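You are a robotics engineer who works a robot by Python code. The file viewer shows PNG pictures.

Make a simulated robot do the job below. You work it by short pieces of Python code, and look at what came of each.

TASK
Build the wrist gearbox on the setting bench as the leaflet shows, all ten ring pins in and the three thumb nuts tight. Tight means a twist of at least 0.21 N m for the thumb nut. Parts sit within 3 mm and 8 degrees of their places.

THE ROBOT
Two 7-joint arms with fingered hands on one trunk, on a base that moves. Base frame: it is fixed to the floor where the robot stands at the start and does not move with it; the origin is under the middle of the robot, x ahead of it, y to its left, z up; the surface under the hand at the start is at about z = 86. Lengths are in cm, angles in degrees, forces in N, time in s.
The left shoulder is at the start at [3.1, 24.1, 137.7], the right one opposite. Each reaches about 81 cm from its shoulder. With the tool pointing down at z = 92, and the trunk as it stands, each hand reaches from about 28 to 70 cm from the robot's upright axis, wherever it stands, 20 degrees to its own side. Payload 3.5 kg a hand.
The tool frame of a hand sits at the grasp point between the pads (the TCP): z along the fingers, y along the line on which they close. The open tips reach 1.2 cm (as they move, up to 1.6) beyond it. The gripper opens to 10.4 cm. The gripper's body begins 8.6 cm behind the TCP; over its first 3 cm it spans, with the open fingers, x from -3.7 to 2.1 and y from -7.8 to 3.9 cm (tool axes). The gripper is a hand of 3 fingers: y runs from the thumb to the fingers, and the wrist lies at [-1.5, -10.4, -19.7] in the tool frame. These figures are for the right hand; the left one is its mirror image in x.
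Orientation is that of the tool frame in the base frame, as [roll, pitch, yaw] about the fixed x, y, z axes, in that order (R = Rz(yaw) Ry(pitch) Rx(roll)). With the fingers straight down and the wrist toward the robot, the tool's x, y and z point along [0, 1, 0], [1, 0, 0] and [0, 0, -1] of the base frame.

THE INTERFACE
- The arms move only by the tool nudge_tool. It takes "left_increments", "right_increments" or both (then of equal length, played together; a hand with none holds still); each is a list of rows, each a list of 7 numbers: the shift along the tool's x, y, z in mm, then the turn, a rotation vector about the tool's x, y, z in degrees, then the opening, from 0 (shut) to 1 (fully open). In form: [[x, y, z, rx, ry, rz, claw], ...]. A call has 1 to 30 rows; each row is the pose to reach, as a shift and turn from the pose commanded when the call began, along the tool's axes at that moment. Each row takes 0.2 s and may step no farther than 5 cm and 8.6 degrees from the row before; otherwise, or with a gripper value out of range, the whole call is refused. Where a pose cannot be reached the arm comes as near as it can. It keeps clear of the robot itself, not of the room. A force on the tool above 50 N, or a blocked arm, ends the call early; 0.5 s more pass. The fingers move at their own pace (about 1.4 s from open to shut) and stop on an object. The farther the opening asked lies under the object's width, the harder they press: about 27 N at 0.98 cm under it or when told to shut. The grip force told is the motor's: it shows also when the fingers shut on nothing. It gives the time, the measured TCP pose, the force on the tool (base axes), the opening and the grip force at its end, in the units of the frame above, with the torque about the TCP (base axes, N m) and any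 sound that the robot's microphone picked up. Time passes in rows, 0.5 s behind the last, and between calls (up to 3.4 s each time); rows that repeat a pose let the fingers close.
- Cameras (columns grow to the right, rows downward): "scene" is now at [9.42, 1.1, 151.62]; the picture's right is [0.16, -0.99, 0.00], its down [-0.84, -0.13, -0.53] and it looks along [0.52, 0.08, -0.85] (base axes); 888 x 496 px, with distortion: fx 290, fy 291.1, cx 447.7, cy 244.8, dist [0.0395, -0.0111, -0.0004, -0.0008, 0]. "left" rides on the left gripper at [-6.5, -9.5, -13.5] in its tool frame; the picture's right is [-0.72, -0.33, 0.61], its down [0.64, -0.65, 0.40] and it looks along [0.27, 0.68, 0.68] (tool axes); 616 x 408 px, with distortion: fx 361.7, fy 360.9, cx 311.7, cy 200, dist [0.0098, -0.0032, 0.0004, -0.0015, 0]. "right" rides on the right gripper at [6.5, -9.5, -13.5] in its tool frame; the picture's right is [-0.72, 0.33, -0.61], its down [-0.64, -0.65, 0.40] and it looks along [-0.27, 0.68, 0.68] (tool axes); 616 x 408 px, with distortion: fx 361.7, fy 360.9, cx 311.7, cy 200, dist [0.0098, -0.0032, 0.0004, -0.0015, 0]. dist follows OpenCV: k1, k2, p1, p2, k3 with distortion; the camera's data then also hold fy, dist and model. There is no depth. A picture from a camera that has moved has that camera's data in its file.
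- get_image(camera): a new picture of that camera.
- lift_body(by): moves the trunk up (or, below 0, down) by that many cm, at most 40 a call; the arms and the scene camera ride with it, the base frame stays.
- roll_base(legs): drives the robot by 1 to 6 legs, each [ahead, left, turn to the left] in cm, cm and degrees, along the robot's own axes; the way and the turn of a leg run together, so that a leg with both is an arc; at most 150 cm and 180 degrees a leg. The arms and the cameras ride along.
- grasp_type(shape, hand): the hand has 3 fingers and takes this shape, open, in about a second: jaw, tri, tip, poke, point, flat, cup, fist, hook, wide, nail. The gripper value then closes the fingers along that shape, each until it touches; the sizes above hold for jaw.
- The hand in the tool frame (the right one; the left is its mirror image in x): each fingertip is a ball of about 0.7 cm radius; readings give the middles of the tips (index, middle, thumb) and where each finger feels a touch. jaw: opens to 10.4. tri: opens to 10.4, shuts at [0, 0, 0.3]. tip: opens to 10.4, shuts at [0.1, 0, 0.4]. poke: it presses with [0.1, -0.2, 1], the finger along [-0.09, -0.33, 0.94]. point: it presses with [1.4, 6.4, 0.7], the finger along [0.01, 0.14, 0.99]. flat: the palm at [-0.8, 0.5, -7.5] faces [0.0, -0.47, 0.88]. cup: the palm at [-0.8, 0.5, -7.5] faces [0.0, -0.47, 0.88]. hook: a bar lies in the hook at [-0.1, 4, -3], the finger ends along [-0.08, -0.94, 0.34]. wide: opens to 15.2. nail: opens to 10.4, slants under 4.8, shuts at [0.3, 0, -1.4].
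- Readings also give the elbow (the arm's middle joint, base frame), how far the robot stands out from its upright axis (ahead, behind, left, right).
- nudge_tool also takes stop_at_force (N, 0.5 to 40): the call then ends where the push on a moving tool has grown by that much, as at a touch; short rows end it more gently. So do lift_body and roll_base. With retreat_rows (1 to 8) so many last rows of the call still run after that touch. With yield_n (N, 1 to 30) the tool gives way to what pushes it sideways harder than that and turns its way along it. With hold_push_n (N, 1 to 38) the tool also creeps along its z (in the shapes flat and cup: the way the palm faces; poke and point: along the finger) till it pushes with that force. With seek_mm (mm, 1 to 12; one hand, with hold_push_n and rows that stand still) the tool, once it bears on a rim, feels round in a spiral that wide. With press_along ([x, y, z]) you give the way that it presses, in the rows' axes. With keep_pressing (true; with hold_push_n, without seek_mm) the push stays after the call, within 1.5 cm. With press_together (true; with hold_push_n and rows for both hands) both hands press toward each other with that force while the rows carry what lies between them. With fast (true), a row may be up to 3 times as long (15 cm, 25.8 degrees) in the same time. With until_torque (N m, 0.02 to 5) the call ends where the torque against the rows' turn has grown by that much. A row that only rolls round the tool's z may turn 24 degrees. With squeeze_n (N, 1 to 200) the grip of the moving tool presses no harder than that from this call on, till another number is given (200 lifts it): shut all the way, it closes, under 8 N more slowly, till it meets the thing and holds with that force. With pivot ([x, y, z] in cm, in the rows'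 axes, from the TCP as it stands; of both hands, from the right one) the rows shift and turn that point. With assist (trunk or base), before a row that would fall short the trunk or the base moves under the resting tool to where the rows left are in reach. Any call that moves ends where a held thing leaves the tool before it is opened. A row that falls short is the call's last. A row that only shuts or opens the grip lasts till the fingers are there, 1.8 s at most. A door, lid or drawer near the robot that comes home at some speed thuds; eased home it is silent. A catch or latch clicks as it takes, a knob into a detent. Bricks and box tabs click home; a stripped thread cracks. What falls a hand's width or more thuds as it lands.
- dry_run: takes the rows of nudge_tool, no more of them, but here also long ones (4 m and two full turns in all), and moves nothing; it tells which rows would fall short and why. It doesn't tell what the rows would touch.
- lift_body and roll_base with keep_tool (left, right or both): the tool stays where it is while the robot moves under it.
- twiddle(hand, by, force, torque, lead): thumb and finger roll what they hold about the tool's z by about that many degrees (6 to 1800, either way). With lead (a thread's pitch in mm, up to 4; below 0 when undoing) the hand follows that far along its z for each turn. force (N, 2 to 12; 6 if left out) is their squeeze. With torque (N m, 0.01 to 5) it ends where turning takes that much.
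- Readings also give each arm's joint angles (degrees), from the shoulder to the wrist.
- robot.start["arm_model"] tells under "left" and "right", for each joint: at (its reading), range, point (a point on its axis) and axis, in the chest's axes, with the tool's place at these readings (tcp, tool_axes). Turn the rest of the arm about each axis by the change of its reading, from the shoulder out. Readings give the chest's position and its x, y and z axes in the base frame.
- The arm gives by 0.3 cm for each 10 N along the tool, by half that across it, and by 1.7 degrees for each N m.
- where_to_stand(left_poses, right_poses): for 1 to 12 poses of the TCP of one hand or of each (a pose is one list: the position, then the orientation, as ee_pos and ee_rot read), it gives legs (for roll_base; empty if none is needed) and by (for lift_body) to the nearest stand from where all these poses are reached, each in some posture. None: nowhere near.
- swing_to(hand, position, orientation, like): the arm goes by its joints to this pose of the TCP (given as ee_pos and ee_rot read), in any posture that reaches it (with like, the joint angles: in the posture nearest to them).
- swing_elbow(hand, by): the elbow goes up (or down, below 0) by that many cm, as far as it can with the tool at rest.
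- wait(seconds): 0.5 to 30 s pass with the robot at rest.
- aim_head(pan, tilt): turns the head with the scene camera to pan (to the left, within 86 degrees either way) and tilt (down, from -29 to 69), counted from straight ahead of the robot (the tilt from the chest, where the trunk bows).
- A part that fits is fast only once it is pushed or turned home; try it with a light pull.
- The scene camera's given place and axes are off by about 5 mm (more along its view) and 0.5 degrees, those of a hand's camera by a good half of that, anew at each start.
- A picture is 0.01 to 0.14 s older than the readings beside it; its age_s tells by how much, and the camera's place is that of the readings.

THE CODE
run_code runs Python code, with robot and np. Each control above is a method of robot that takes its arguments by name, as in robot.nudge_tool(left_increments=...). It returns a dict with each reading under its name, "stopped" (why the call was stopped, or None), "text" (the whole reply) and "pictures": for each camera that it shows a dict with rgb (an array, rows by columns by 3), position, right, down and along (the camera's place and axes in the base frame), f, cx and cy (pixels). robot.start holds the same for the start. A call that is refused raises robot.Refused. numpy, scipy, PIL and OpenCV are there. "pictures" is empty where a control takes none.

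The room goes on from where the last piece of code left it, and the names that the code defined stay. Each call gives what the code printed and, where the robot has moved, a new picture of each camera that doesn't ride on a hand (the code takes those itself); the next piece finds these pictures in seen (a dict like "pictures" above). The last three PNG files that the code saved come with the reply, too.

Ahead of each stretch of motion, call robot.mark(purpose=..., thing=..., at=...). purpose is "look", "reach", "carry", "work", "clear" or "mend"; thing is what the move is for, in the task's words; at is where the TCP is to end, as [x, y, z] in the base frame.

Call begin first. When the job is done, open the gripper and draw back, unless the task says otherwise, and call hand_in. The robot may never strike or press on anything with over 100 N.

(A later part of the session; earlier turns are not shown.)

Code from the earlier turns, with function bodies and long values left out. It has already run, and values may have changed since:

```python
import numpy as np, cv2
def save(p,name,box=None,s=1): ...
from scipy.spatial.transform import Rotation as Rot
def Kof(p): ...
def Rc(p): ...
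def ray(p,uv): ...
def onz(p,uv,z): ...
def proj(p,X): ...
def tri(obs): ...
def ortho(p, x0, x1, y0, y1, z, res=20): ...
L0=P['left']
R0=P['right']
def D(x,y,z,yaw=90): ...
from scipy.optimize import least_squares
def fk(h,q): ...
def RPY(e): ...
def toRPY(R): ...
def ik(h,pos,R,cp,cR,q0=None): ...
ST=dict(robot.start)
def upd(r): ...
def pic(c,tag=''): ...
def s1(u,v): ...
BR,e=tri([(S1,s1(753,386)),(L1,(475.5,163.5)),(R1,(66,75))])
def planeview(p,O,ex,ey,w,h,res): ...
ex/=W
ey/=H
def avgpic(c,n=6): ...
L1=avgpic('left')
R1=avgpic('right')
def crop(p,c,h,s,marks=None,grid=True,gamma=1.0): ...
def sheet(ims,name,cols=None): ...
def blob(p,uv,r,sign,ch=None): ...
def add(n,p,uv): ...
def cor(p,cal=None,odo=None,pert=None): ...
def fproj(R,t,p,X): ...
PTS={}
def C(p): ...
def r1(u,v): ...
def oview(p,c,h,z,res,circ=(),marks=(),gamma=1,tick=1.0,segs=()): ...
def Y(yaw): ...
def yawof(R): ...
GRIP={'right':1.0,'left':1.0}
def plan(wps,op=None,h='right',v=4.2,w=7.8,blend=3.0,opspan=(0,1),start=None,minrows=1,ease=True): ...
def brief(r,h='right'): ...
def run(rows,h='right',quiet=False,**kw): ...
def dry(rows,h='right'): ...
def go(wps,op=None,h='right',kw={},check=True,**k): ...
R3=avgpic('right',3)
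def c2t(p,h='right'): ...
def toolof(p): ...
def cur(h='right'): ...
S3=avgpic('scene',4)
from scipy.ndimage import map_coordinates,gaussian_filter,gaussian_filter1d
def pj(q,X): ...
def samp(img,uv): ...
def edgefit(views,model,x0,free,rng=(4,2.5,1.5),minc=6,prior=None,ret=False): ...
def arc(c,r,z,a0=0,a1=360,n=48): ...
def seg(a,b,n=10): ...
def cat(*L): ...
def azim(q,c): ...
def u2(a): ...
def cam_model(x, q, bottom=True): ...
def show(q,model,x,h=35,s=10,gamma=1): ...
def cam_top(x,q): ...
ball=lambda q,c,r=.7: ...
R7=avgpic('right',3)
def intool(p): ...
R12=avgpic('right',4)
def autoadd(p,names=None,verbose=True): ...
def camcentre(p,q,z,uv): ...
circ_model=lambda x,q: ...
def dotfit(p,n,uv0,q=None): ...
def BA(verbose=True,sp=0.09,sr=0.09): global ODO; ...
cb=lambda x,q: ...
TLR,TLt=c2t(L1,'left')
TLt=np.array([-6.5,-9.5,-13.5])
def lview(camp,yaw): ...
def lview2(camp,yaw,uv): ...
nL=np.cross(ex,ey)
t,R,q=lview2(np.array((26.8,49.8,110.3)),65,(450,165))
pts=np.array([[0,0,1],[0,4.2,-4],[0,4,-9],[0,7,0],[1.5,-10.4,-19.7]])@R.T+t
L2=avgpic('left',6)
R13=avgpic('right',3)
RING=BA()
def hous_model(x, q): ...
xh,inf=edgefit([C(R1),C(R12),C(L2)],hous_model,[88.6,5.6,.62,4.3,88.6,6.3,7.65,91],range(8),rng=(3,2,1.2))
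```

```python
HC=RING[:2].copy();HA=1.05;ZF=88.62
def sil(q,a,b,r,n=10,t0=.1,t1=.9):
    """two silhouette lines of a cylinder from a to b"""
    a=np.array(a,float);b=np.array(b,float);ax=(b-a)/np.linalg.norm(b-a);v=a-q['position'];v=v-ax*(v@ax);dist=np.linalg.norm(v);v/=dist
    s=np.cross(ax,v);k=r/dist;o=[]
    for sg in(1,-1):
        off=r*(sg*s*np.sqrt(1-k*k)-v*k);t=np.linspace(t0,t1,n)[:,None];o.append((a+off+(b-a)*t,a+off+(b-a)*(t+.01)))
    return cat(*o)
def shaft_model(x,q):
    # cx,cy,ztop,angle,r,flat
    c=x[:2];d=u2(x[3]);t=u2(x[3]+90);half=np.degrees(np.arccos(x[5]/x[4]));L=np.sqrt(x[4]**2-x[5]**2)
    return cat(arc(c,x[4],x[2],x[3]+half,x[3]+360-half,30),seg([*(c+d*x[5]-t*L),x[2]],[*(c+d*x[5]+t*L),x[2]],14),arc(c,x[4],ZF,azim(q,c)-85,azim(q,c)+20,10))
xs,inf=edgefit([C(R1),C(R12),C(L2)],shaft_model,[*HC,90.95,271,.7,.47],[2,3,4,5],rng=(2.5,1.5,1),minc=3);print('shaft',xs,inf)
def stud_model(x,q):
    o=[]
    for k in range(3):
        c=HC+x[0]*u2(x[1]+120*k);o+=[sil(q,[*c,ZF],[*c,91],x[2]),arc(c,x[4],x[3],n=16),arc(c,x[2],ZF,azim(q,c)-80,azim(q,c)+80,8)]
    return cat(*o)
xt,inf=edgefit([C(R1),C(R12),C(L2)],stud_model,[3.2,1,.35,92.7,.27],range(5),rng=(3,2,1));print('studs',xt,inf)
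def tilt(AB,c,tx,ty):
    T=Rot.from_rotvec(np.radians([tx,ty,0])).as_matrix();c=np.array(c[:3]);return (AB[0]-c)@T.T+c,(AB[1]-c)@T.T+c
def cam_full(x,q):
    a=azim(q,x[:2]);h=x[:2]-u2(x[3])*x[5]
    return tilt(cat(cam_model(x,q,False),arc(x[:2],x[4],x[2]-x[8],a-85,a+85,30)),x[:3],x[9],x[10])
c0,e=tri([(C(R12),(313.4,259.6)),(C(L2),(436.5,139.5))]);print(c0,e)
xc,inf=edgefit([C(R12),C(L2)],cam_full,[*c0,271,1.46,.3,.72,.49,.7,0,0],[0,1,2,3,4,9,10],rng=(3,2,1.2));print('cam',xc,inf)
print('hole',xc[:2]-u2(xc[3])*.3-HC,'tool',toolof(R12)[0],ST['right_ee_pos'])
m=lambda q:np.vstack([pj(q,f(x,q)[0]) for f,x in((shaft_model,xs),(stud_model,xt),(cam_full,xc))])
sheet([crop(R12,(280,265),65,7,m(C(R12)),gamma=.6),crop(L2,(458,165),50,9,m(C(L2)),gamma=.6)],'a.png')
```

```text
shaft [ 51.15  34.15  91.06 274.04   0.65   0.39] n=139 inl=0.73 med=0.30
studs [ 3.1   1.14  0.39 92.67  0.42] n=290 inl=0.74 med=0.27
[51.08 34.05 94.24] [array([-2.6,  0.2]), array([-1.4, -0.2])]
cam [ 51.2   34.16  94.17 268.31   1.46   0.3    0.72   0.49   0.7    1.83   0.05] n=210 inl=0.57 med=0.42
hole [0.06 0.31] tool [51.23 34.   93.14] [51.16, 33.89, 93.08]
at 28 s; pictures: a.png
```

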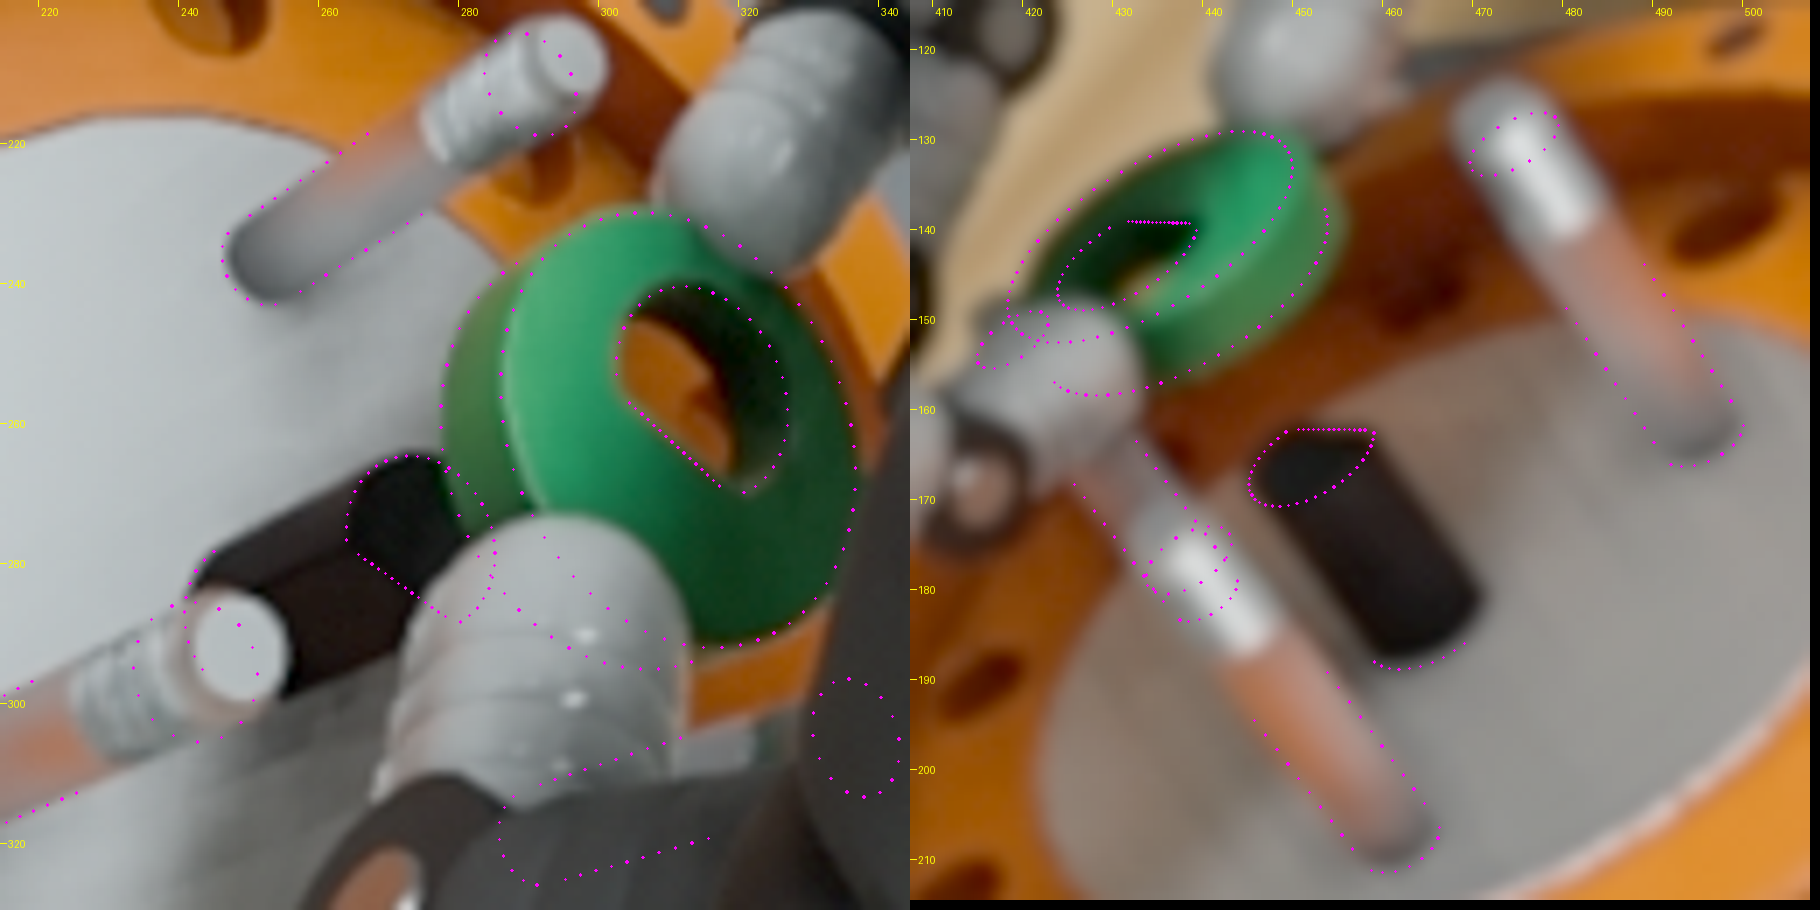

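```python
ZR=RING[2];RD=RING[3]
DOTS=np.array([PTS[f'r{k}'] for k in range(8)]);SCR=np.array([PTS[n] for n in('sFL','sFR','sBL','sBR')])
FEAT={'floor':True}
def hfeat():
    P_=[arc(d,.3,d[2],n=16) for d in DOTS]+[arc(s,.43,s[2],n=16) for s in SCR]+[arc(HC,6.27,ZR,n=90),arc(HC,7.6,ZR,n=90)]
    if FEAT['floor']: P_+=[arc(HC+5.6*u2(90+HA+36*k),.62,ZF,n=12) for k in range(10)]+[arc(HC,4.38,ZF,n=60)]
    return cat(*P_)
def dotsfind(q,maxd=9):
    """dark round dots in the orange rim, matched to their predictions"""
    a=q['rgb'].astype(float);org=(a[...,0]>a[...,2]*1.55+6)&(a[...,0]>a[...,1]*1.2)&(a[...,0]>45)
    n,lab,stt,cen=cv2.connectedComponentsWithStats((~org).astype(np.uint8),connectivity=4);out={}
    for k,d in enumerate(DOTS):
        if (d-q['position'])@q['along']<2: continue
        o=pj(q,arc(d,.3,d[2],n=16)[0]);uv=pj(q,d)[0];ar=cv2.contourArea(o.astype(np.float32))
        for j in range(1,n):
            if np.linalg.norm(cen[j]-uv)<maxd and .3*ar<stt[j,4]<1.7*ar and stt[j,0]>0 and stt[j,1]>0 and stt[j,0]+stt[j,2]<a.shape[1] and stt[j,1]+stt[j,3]<a.shape[0]: out[k]=cen[j]
    return out
def reg(p,verbose=True,q0=None,sr=.15,sp=.15):
    """camera pose refined against the housing"""
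    q0=q0 or cor(p);R0_=Rc(q0);t0=np.array(q0['position'])
    def mk(x):
        q=dict(q0);q['position']=t0+x[3:];q['right'],q['down'],q['along']=(cv2.Rodrigues(np.radians(x[:3]))[0]@R0_).T;return q
    D_=dotsfind(q0);ks=list(D_);x=np.zeros(6);pri=np.array([sr]*3+[sp]*3)
    if ks:
        x=least_squares(lambda x:np.r_[(pj(mk(x),DOTS[ks])-np.array([D_[k] for k in ks])).ravel()/.5,x/pri],x,loss='soft_l1').x
        q=mk(x);good={}
        for k in ks:
            c=onz(q,D_[k],ZR);xx,inf=edgefit([q],circ_model,[c[0],c[1],ZR,.3],[0,1,3],rng=(2.5,1.5))
            if 'inl=1.00' in inf or 'inl=0.9' in inf: good[k]=pj(q,xx[:3])[0]
        D_=good;ks=list(D_)
    A,B=hfeat();img=np.sqrt(p['rgb'].astype(float))*16
    for R_ in (2.,1.2):
        q=mk(x);a=pj(q,A);b=pj(q,B);t=b-a;t/=np.linalg.norm(t,axis=1)[:,None];n=np.c_[-t[:,1],t[:,0]];s=np.arange(-R_-1,R_+1.01,.125)
        pr=sum(samp(img,a[:,None]+n[:,None]*s[None,:,None]+t[:,None]*k) for k in(-.7,0,.7))/3
        g=np.linalg.norm(gaussian_filter1d(pr,5,axis=1,order=1,mode='nearest'),axis=2)*8*(np.abs(s)<=R_);k=g.argmax(1)
        ok=(g.max(1)>10)&(np.abs(s[k])<R_-.1)&(a[:,0]>2)&(a[:,1]>2)&(a[:,0]<img.shape[1]-3)&(a[:,1]<img.shape[0]-3)&((A-q['position'])@q['along']>2)
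        e=a+n*s[k][:,None]
        def f(x):
            q=mk(x);r=((pj(q,A[ok])-e[ok])*n[ok]).sum(1)
            r=np.sign(r)*np.sqrt(np.log1p((r/.4)**2))*.35
            return np.r_[r,(pj(q,DOTS[ks])-np.array([D_[k] for k in ks])).ravel()/.2 if ks else [],x/pri]
        x=least_squares(f,x).x
    q=mk(x);q['dx']=x
    if verbose: print('reg',p['cam'],'dots',ks,'edges',ok.sum(),'d',x,'dot rms %.2f'%(np.sqrt(((pj(q,DOTS[ks])-np.array([D_[k] for k in ks]))**2).mean()) if ks else -1))
    return q
q12=reg(R12);q13=reg(R13);qL=reg(L2,q0=C(L2))
print(q12['position'],q13['position'],C(R12)['position'])
c0,e=tri([(q13,(313.4,259.6)),(qL,(436.5,139.5))]);print(c0,e)
xc,inf=edgefit([q13,qL],cam_full,[*c0,271,1.46,.3,.72,.49,.7,0,0],[0,1,2,3,4,9,10],rng=(3,2,1.2));print('cam',xc,inf)
print('hole',xc[:2]-u2(xc[3])*.3-HC)
xt,inf=edgefit([C(R1),q13,qL],stud_model,[3.1,1,.39,93.1,.3],range(5),rng=(2,1.5,1));print('studs',xt,inf)
xs,inf=edgefit([C(R1),q13,qL],shaft_model,[*HC,91.05,271,.68,.42],[2,3,4,5],rng=(2.5,1.5,1),minc=3);print('shaft',xs,inf)
sheet([crop(R13,(280,265),65,7,m(q13),gamma=.6),crop(L2,(458,165),50,9,m(qL),gamma=.6)],'a.png')
```

```text
reg right dots [0, 5, 6, 7] edges 302 d [ 0.05  0.01  0.03  0.    0.01 -0.02] dot rms 0.05
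reg right dots [0, 5, 6, 7] edges 300 d [ 0.   -0.04  0.04  0.15 -0.09 -0.02] dot rms 0.06
reg left dots [] edges 420 d [ 0.01 -0.04  0.01 -0.04  0.01  0.02] dot rms -1.00
[ 45.25  24.36 106.59] [ 45.24  24.37 106.48] [ 45.24  24.38 106.61]
[51.1  34.01 94.21] [array([-1.7,  0.1]), array([-0.9, -0.2])]
cam [ 51.2   34.06  94.1  266.85   1.46   0.3    0.72   0.49   0.7    1.49  -1.07] n=236 inl=0.60 med=0.37
hole [0.08 0.21]
studs [ 3.1   1.09  0.39 93.23  0.32] n=315 inl=0.78 med=0.25
shaft [ 51.15  34.15  91.07 273.37   0.65   0.41] n=127 inl=0.78 med=0.24
at 28 s; pictures: a.png
```

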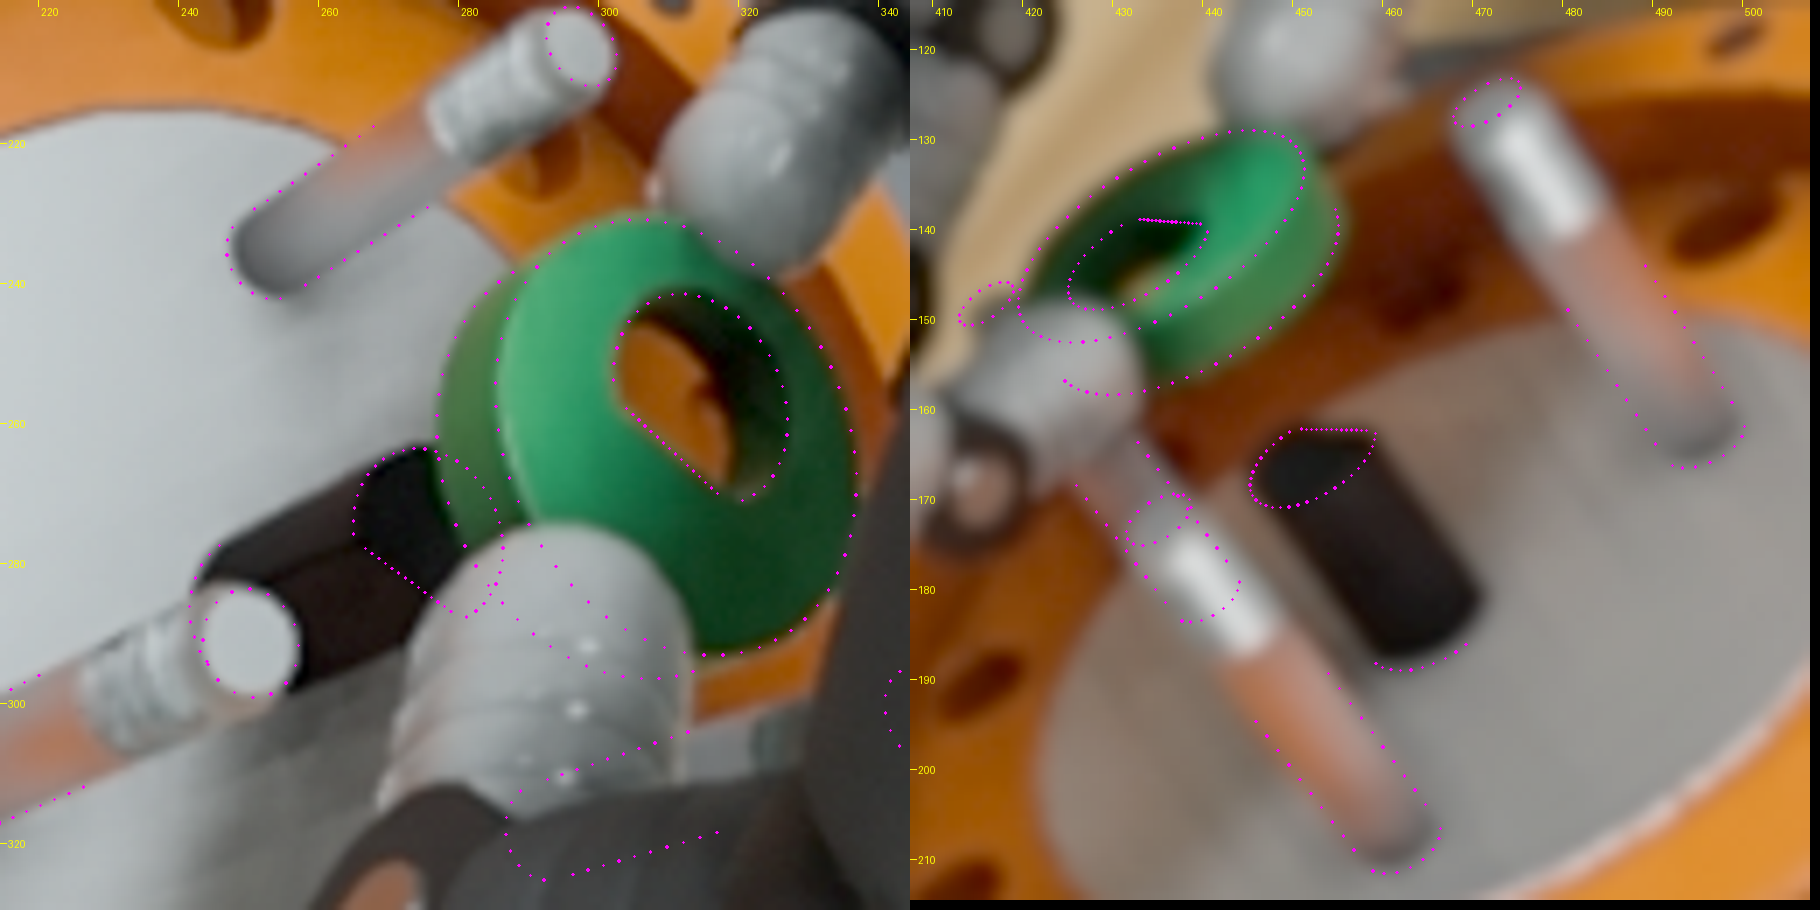

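```python
def rel(d,dyaw=0,op=None,n=None,v=1.0,about=None,tiltv=None,**kw):
    """straight relative move in base axes (cm), optional turn about a vertical axis through 'about' (base-axes offset from the TCP)"""
    p,R=cur();d=np.array(d,float);rv=np.array([0,0,dyaw],float)+(0 if tiltv is None else np.array(tiltv,float))
    n=n or max(1,int(np.ceil(max(np.linalg.norm(d)/v,np.linalg.norm(rv)/7))));g0=GRIP['right'];g1=g0 if op is None else op;rows=[]
    ab=np.zeros(3) if about is None else np.array(about,float)
    for k in range(1,n+1):
        f=k/n;A=Rot.from_rotvec(np.radians(rv*f)).as_matrix()
        rows.append([float(x) for x in[*(R.T@(d*f+ab-A@ab)*10),*(R.T@rv*f),g0+(g1-g0)*f]])
    return run(rows,**kw)
def look2(n=3):
    a=avgpic('right',n);b=avgpic('left',n);return a,reg(a),b,reg(b,q0=dict(qL,rgb=b['rgb']),sr=.1,sp=.1)
r=rel([-.08,-.2,-2.1],2,v=.7)
Ra,qa,La,qb=look2()
x0=xc.copy();x0[:3]+=[-.08,-.2,-2.1];x0[3]+=2
xc,inf=edgefit([qa,qb],cam_full,x0,[0,1,2,3,4,9,10],rng=(3,2,1.2));print('cam',xc,inf)
print('hole',xc[:2]-u2(xc[3])*.3-HC)
m=lambda q:np.vstack([pj(q,f(x,q)[0]) for f,x in((shaft_model,xs),(cam_full,xc))])
sheet([crop(Ra,(305,262),45,10,m(qa),gamma=.6),crop(La,(452,162),30,15,m(qb),gamma=.6)],'a.png')
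```

```text
t 29.6 pos [51.06, 33.77, 90.91] rot [180.0, 0.1, -176.7] F [-0.5, 0.4, -0.5] T [-0.01, 0.01, 0.02] w 2.43 grip 5.3 
  tips [[0.26, 1.92, -1.36], [-0.82, -0.23, -5.62], [0.21, -2.11, -1.52]] q [35.1, 19.7, -47.0, 73.9, 56.6, -54.8, -34.9]  
  | right_touch: [[0.01, 1.42, -1.19], -, [0.16, -1.59, -1.18]]
  | right joints allow a turn about the tool's z of: [90.0, -50.0]
reg right dots [5, 6, 7] edges 276 d [-0.06 -0.02  0.03  0.15 -0.08 -0.17] dot rms 0.04
reg left dots [] edges 404 d [-0.01  0.01  0.03  0.    0.01 -0.01] dot rms -1.00
cam [ 51.14  33.92  92.02 270.45   1.45   0.3    0.72   0.49   0.7    2.51  -0.3 ] n=237 inl=0.55 med=0.42
hole [-0.01  0.08]
at 30 s; pictures: scene, a.png
```

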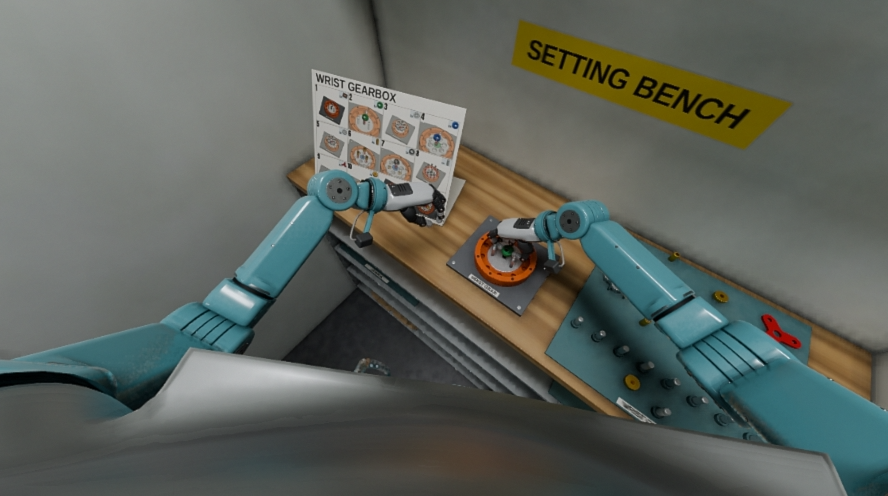

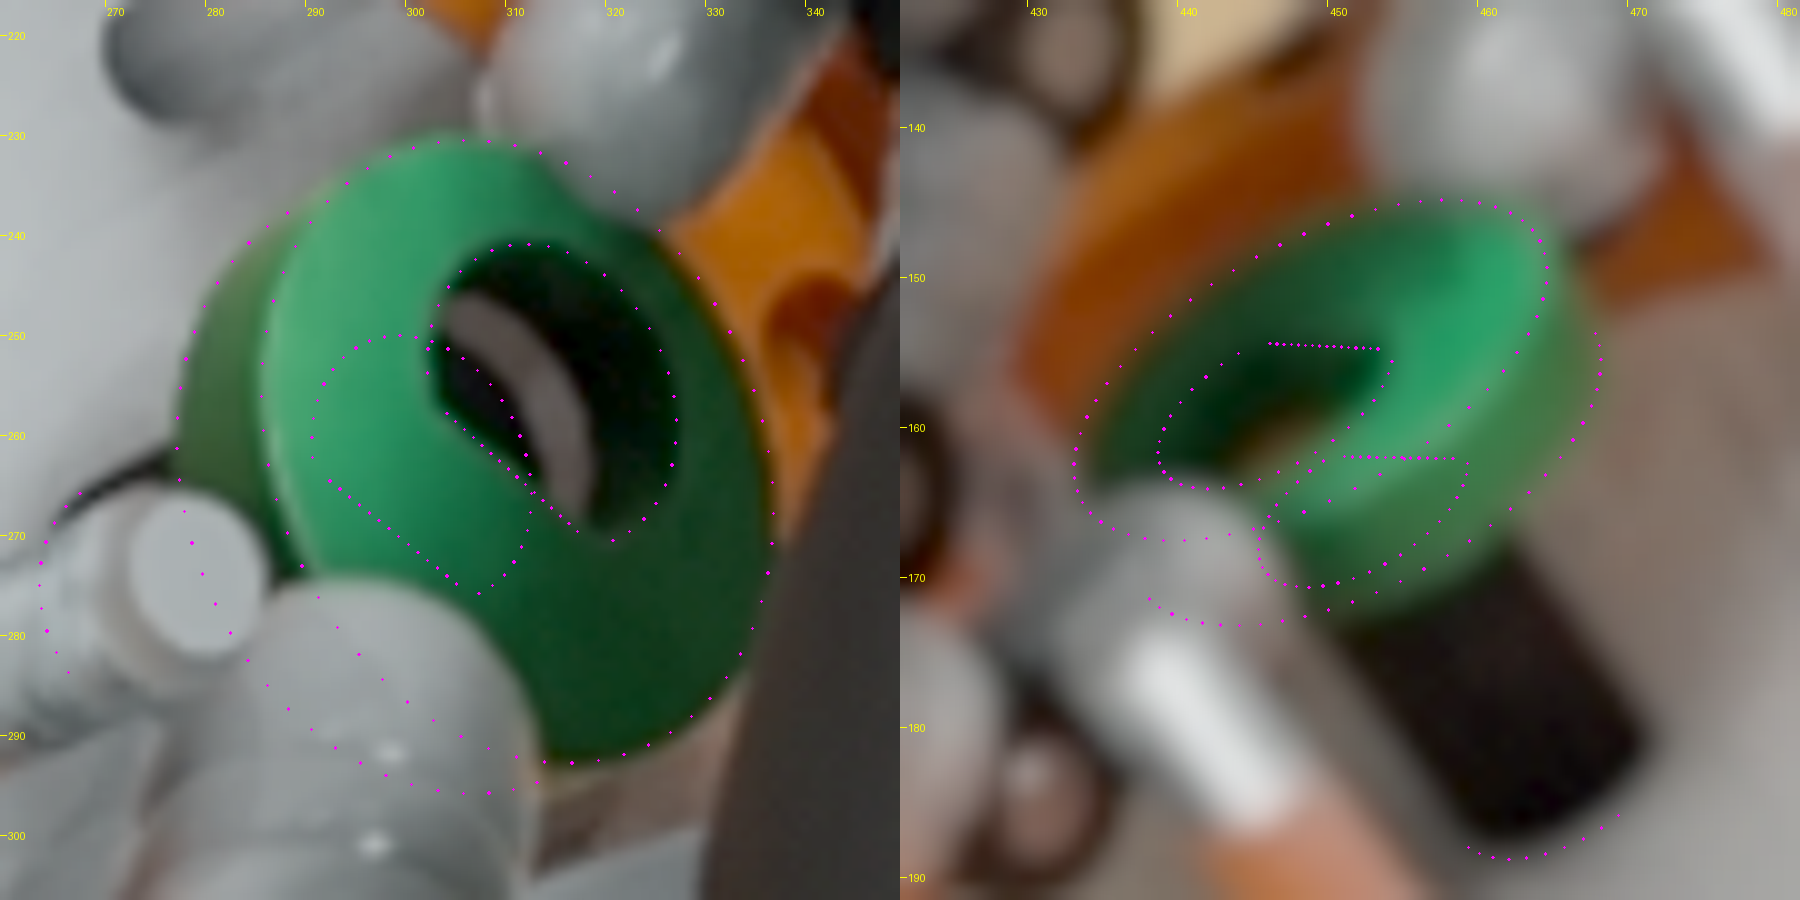

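```python
rows=[]
p,R=cur()
for d in ([.02,-.04,-.12],[.02,-.04,-.24],[.02,-.04,-.36],[.02,-.04,-.5],[.02,-.04,-.7],[.02,-.04,-.95],[.02,-.04,-1.25]): rows.append([*map(float,R.T@np.array(d)*10),0,0,0,0])
r=run(rows,stop_at_force=2.5)
Ra,qa,La,qb=look2()
x0=xc.copy();x0[:3]+=qa['position']-np.array([*qa['position'][:2],106.48-2.1])
xc,inf=edgefit([qa,qb],cam_full,x0,[0,1,2,3,4,9,10],rng=(3,2,1.2));print('cam',xc,inf)
print('hole',xc[:2]-u2(xc[3])*.3-HC)
sheet([crop(Ra,(305,262),45,10,m(qa),gamma=.6),crop(La,(452,162),45,10,m(qb),gamma=.6)],'a.png')
```

```text
t 31.8 pos [50.97, 33.82, 89.87] rot [180.0, 0.1, -176.7] F [1.0, -0.3, -0.5] T [-0.01, 0.04, -0.04] w 2.44 grip 5.1 
  tips [[0.23, 1.79, -1.35], [-0.82, -0.23, -5.62], [0.12, -2.21, -1.42]] q [34.7, 18.9, -47.2, 71.6, 56.9, -53.2, -36.6] STOP stopped in row 7 (right hand): the force on the tool changed by as much as was asked; the commanded pose now lies on the row's line, as far along as the tool got
  | right_touch: [[0.04, 1.32, -1.23], -, [0.06, -1.63, -1.06]]
  | right joints allow a turn about the tool's z of: [90.0, -50.0]
  | stopped in row 7 (right hand): the force on the tool changed by as much as was asked; the commanded pose now lies on the row's line, as far along as the tool got
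reg right dots [5, 6, 7] edges 260 d [ 0.01 -0.05  0.01  0.14 -0.06 -0.1 ] dot rms 0.06
reg left dots [3] edges 413 d [-0.06 -0.08  0.15 -0.06  0.03  0.04] dot rms 0.35
cam [ 51.09  33.83  90.87 271.85   1.44   0.3    0.72   0.49   0.7    3.66  -4.04] n=215 inl=0.58 med=0.41
hole [-0.06 -0.01]
at 32 s; pictures: scene, a.png
```

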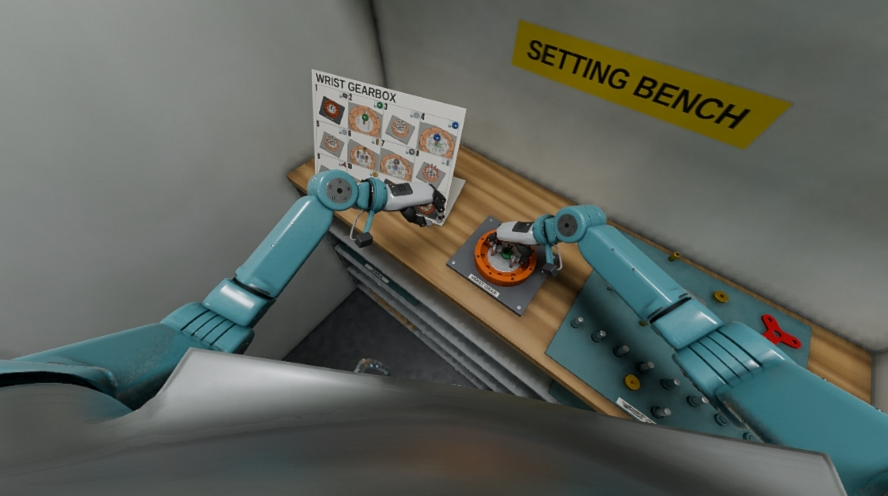

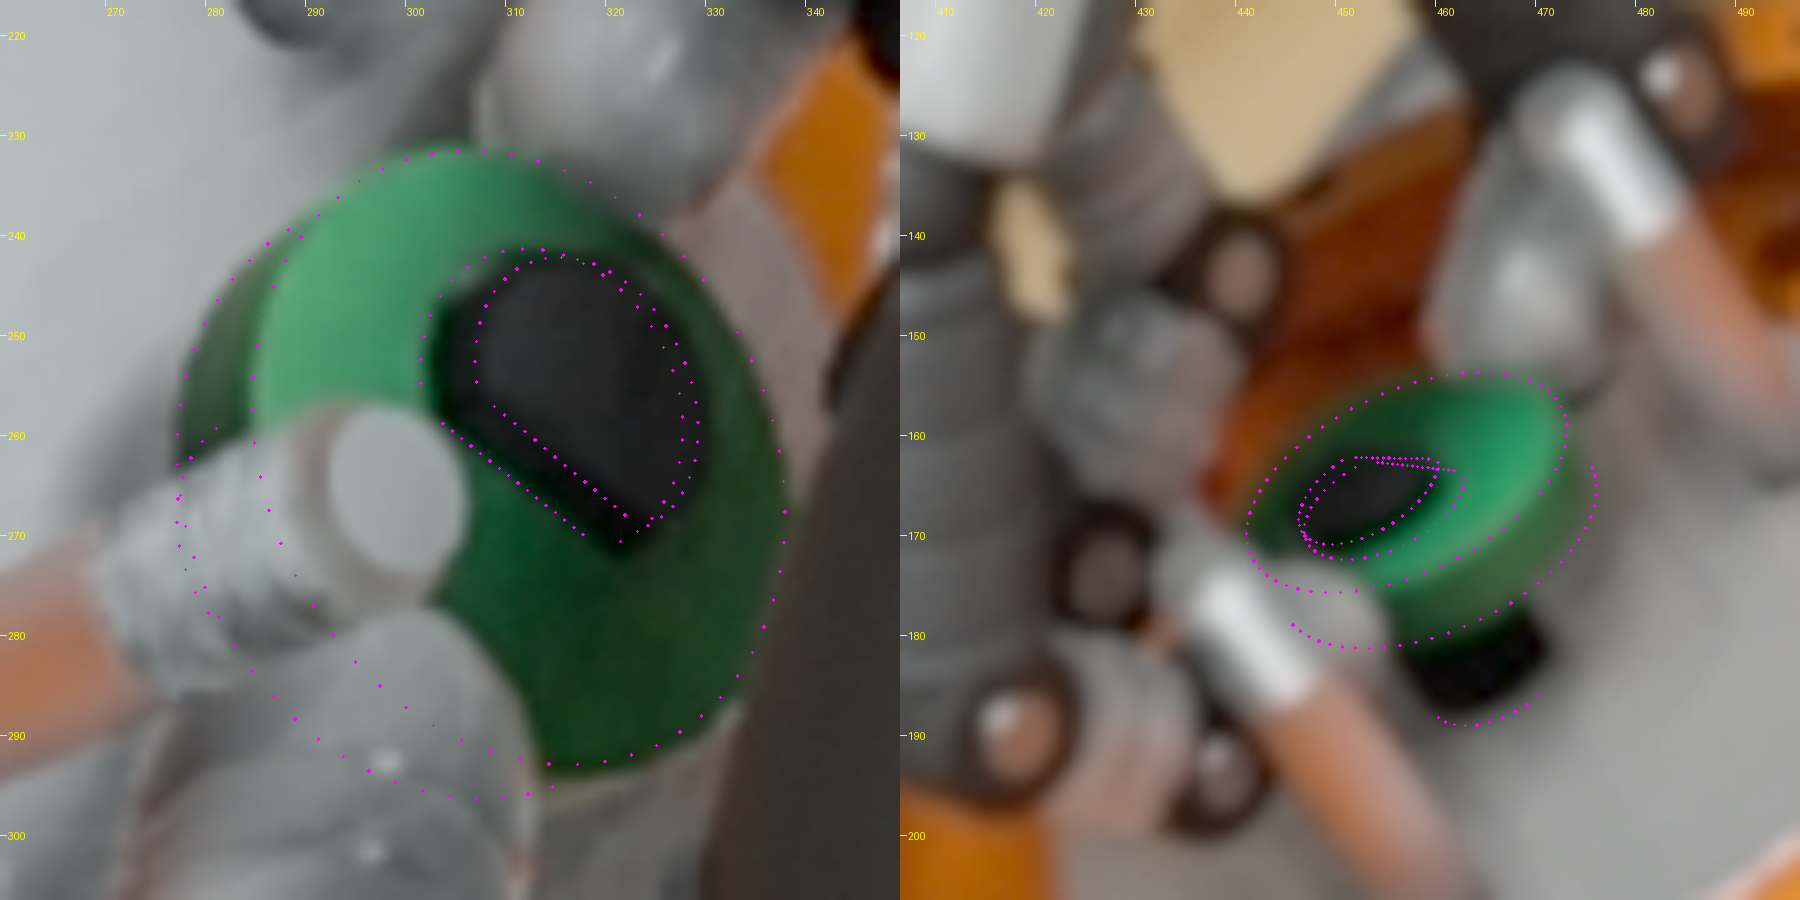

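```python
r=rel([.04,0.01,-1.45],v=.3,stop_at_force=4)
Ra,qa,La,qb=look2()
x0=xc.copy();x0[2]=qa['position'][2]-106.48+94.1
xc,inf=edgefit([qa,qb],cam_full,x0,[0,1,2,3,4,9,10],rng=(3,2,1.2));print('cam',xc,inf)
sheet([crop(Ra,(305,262),45,10,m(qa),gamma=.6),crop(La,(452,175),45,10,m(qb),gamma=.6)],'a.png')
```

```text
t 33.2 pos [50.98, 33.8, 88.45] rot [180.0, 0.1, -176.8] F [0.4, -1.0, 1.0] T [0.0, 0.01, 0.01] w 2.44 grip 5.3 
  tips [[0.34, 1.8, -1.44], [-0.82, -0.23, -5.62], [0.12, -2.21, -1.42]] q [34.4, 17.9, -47.3, 68.5, 57.6, -51.4, -38.9]  
  | right_touch: [[-0.05, 1.29, -1.1], [-0.54, 0.27, -3.0], [0.13, -1.56, -1.11]]
  | right joints allow a turn about the tool's z of: [80.0, -40.0]
reg right dots [5, 6, 7] edges 255 d [ 0.01 -0.01  0.15  0.1  -0.04 -0.05] dot rms 0.04
reg left dots [3] edges 397 d [-0.01  0.02  0.17 -0.   -0.02  0.  ] dot rms 0.36
cam [ 51.14  33.81  89.49 261.18   1.45   0.3    0.72   0.49   0.7    4.57  -2.32] n=188 inl=0.49 med=0.52
at 33 s; pictures: scene, a.png
```

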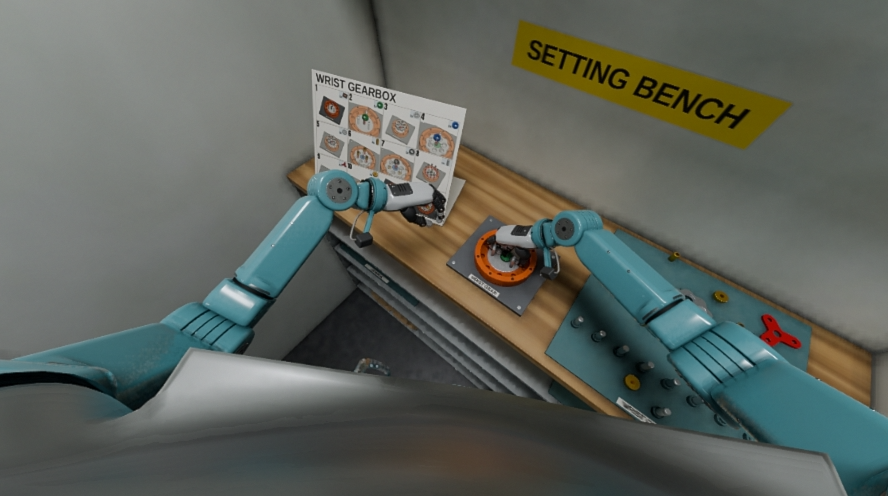

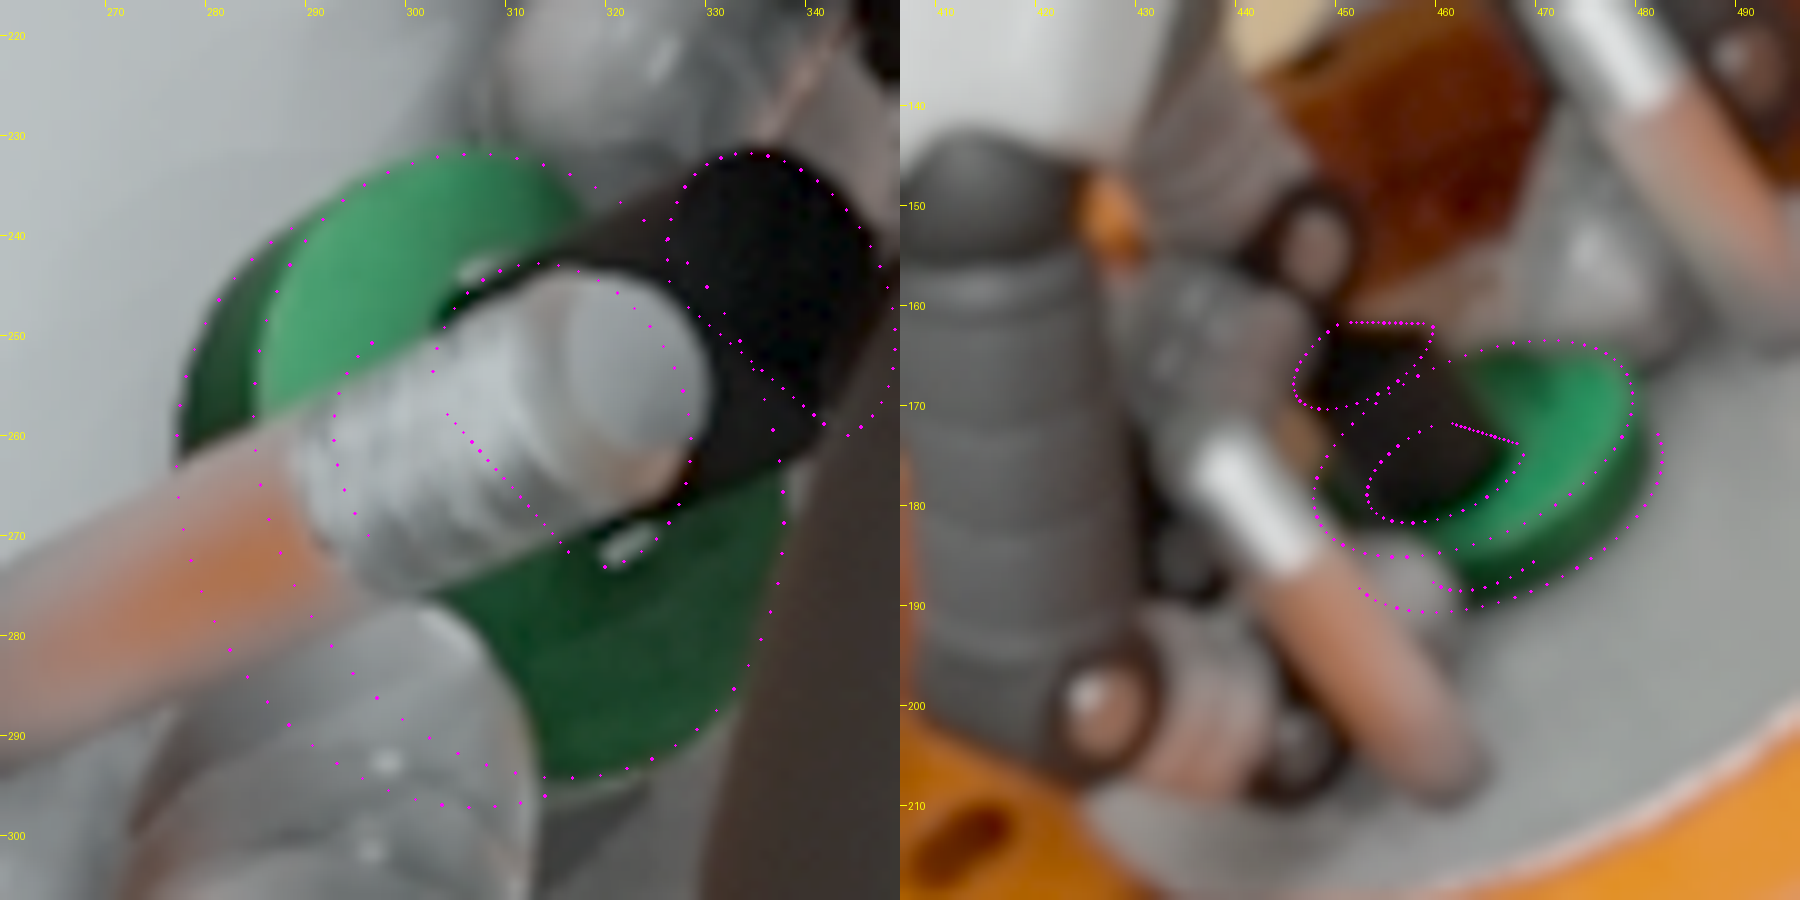

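```python
print('tool by camera',toolof(Ra)[0],'cam centre',xc[:3],'cam pos',qa['position'])
def cyc(c,ang,z,n=108,R=5.6,r=.62,e=.3):
    t=np.linspace(0,2*np.pi,n,endpoint=False)
    def f(t):
        P_=R*np.exp(1j*t)+e*np.exp(10j*t);T=1j*R*np.exp(1j*t)+10j*e*np.exp(10j*t);P_=P_+r*1j*T/abs(T);P_=P_*np.exp(1j*np.radians(ang))
        return np.c_[c[0]+P_.real,c[1]+P_.imag,np.full(len(t),z)]
    return f(t),f(t+.002)
def disc_model(x,q):
    # cx,cy,ztop,lobe angle,Rholes,rhole,rbore,r offset,tiltx,tilty
    P_=[cyc(x[:2],x[3],x[2],r=x[7]),arc(x[:2],x[6],x[2],n=30)]+[arc(x[:2]+x[4]*u2(x[3]+30+60*k),x[5],x[2],n=20) for k in range(6)]
    return tilt(cat(*P_),x[:3],x[8],x[9])
vs=[C(R0),C(L0),C(R3),C(R7)]
c0,e=tri(list(zip(vs,[(128.5,43.5),(439,114),(355.5,81.5),(370,75.5)])));print(c0,e)
xA,inf=edgefit(vs,disc_model,[*c0,91,3.1,1.02,1.5,.62,0,0],range(8),rng=(4,2.5,1.5));print(xA,inf)
vs2=[C(R0),C(L0),C(S3) ]
c0,e=tri(list(zip(vs2[:2],[(212.5,115.5),(524,38.5)])));print(c0,e)
xB,inf=edgefit(vs2[:2],disc_model,[*c0,91,*xA[4:]],range(4),rng=(4,2.5,1.5));print(xB,inf)
sheet([show(vs[0],disc_model,xA,50,6),show(vs[1],disc_model,xA,50,6),show(vs[2],disc_model,xA,50,6),show(vs[0],disc_model,xB,50,6),show(vs[1],disc_model,xB,50,6),show(vs[3],disc_model,xA,50,6)],'a.png',3)
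```

```text
tool by camera [51.09 33.87 88.39] cam centre [51.14 33.81 89.49] cam pos [ 45.5   24.01 101.81]
[65.33  8.67 88.35] [array([-0. , -0.1]), array([-1.3,  0.3]), array([0.2, 1.1]), array([0.4, 0.6])]
[65.49  8.68 88.34 91.18  3.06  0.97  1.46  0.67  0.    0.  ] n=1005 inl=0.73 med=0.28
[65.37 -4.54 88.63] [array([-0.,  0.]), array([-0. , -0.1])]
[65.59 -4.54 88.53 91.13  3.06  0.97  1.46  0.67  0.    0.  ] n=503 inl=0.85 med=0.25
at 33 s; pictures: a.png
```

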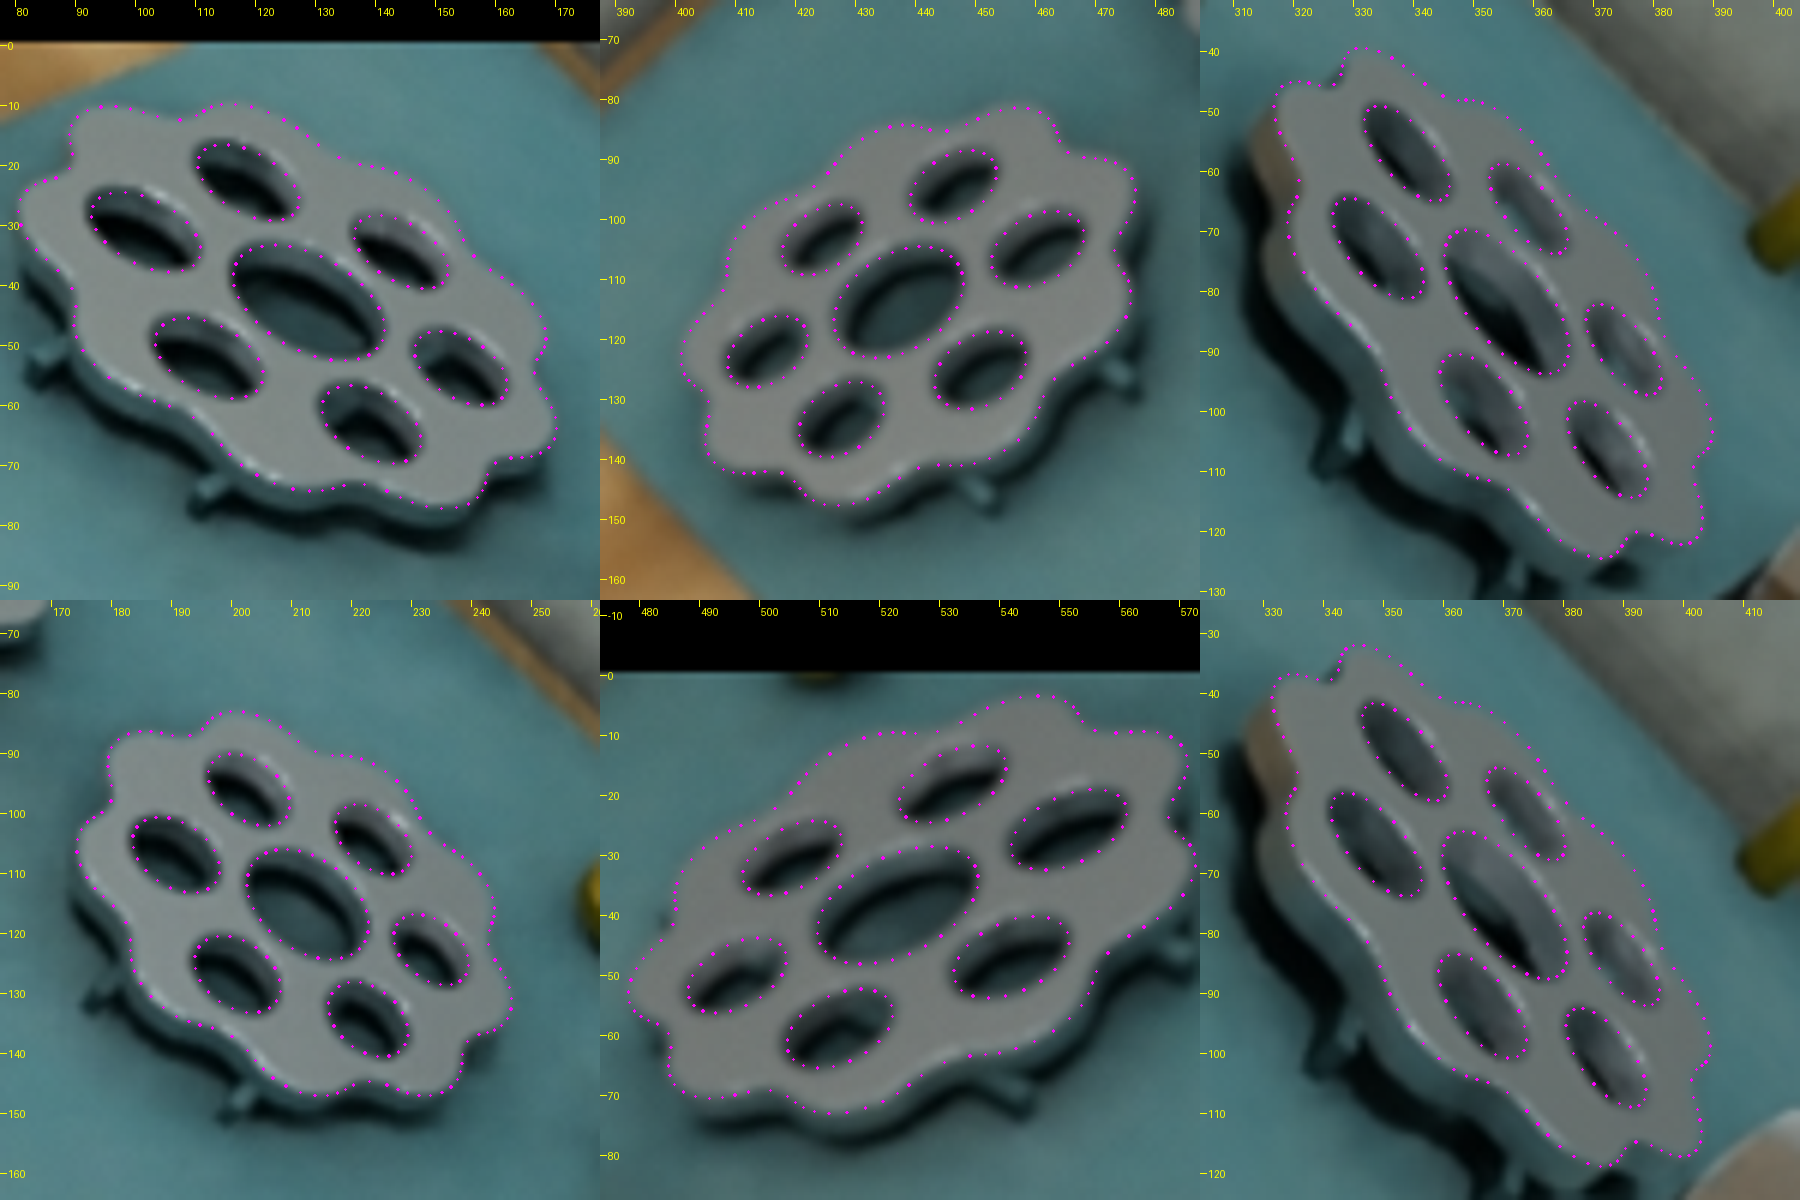

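```python
robot.mark(purpose="clear",thing="green cam",at=[51,33.8,94.5])
rows=[[0,0,-1,0,0,0,.30],[0,0,-3,0,0,0,.35],[0,0,-6,0,0,0,.35],[0,0,-15,0,0,0,.35],[0,0,-35,0,0,0,.35],[0,0,-62,0,0,0,.35]]
r=run(rows,squeeze_n=12)
Ra,qa,La,qb=look2()
x0=xc.copy();x0[2]=89.32;x0[3]=271;x0[9:]=0
xg_in,inf=edgefit([qa,qb],cam_full,x0,[0,1,2],rng=(3,2,1.2));print('cam',xg_in,inf,xg_in[:2]-HC)
xc=xg_in
sheet([crop(Ra,pj(qa,xg_in[:3])[0],45,10,m(qa),gamma=.6),crop(La,(452,175),45,10,m(qb),gamma=.6)],'a.png')
```

```text
t 35.5 pos [50.87, 33.79, 94.56] rot [-179.9, 0.2, -176.8] F [-0.5, 0.3, -0.9] T [0.0, -0.03, 0.05] w 3.55 grip 0.1 
  tips [[0.08, 2.52, -1.43], [-0.81, -0.36, -4.69], [0.16, -2.63, -1.35]] q [36.2, 21.8, -46.2, 81.2, 55.5, -59.7, -29.6]  
  | right joints allow a turn about the tool's z of: [100.0, -60.0]
reg right dots [0, 5, 6, 7] edges 326 d [-0.02  0.01  0.07  0.11  0.05 -0.18] dot rms 0.06
reg left dots [3] edges 444 d [ 0.01  0.03  0.02  0.01 -0.01  0.  ] dot rms 0.18
cam [ 51.13  33.81  89.46 271.     1.45   0.3    0.72   0.49   0.7    0.     0.  ] n=207 inl=0.56 med=0.44 [-0.02 -0.33]
at 35 s; pictures: scene, a.png
```

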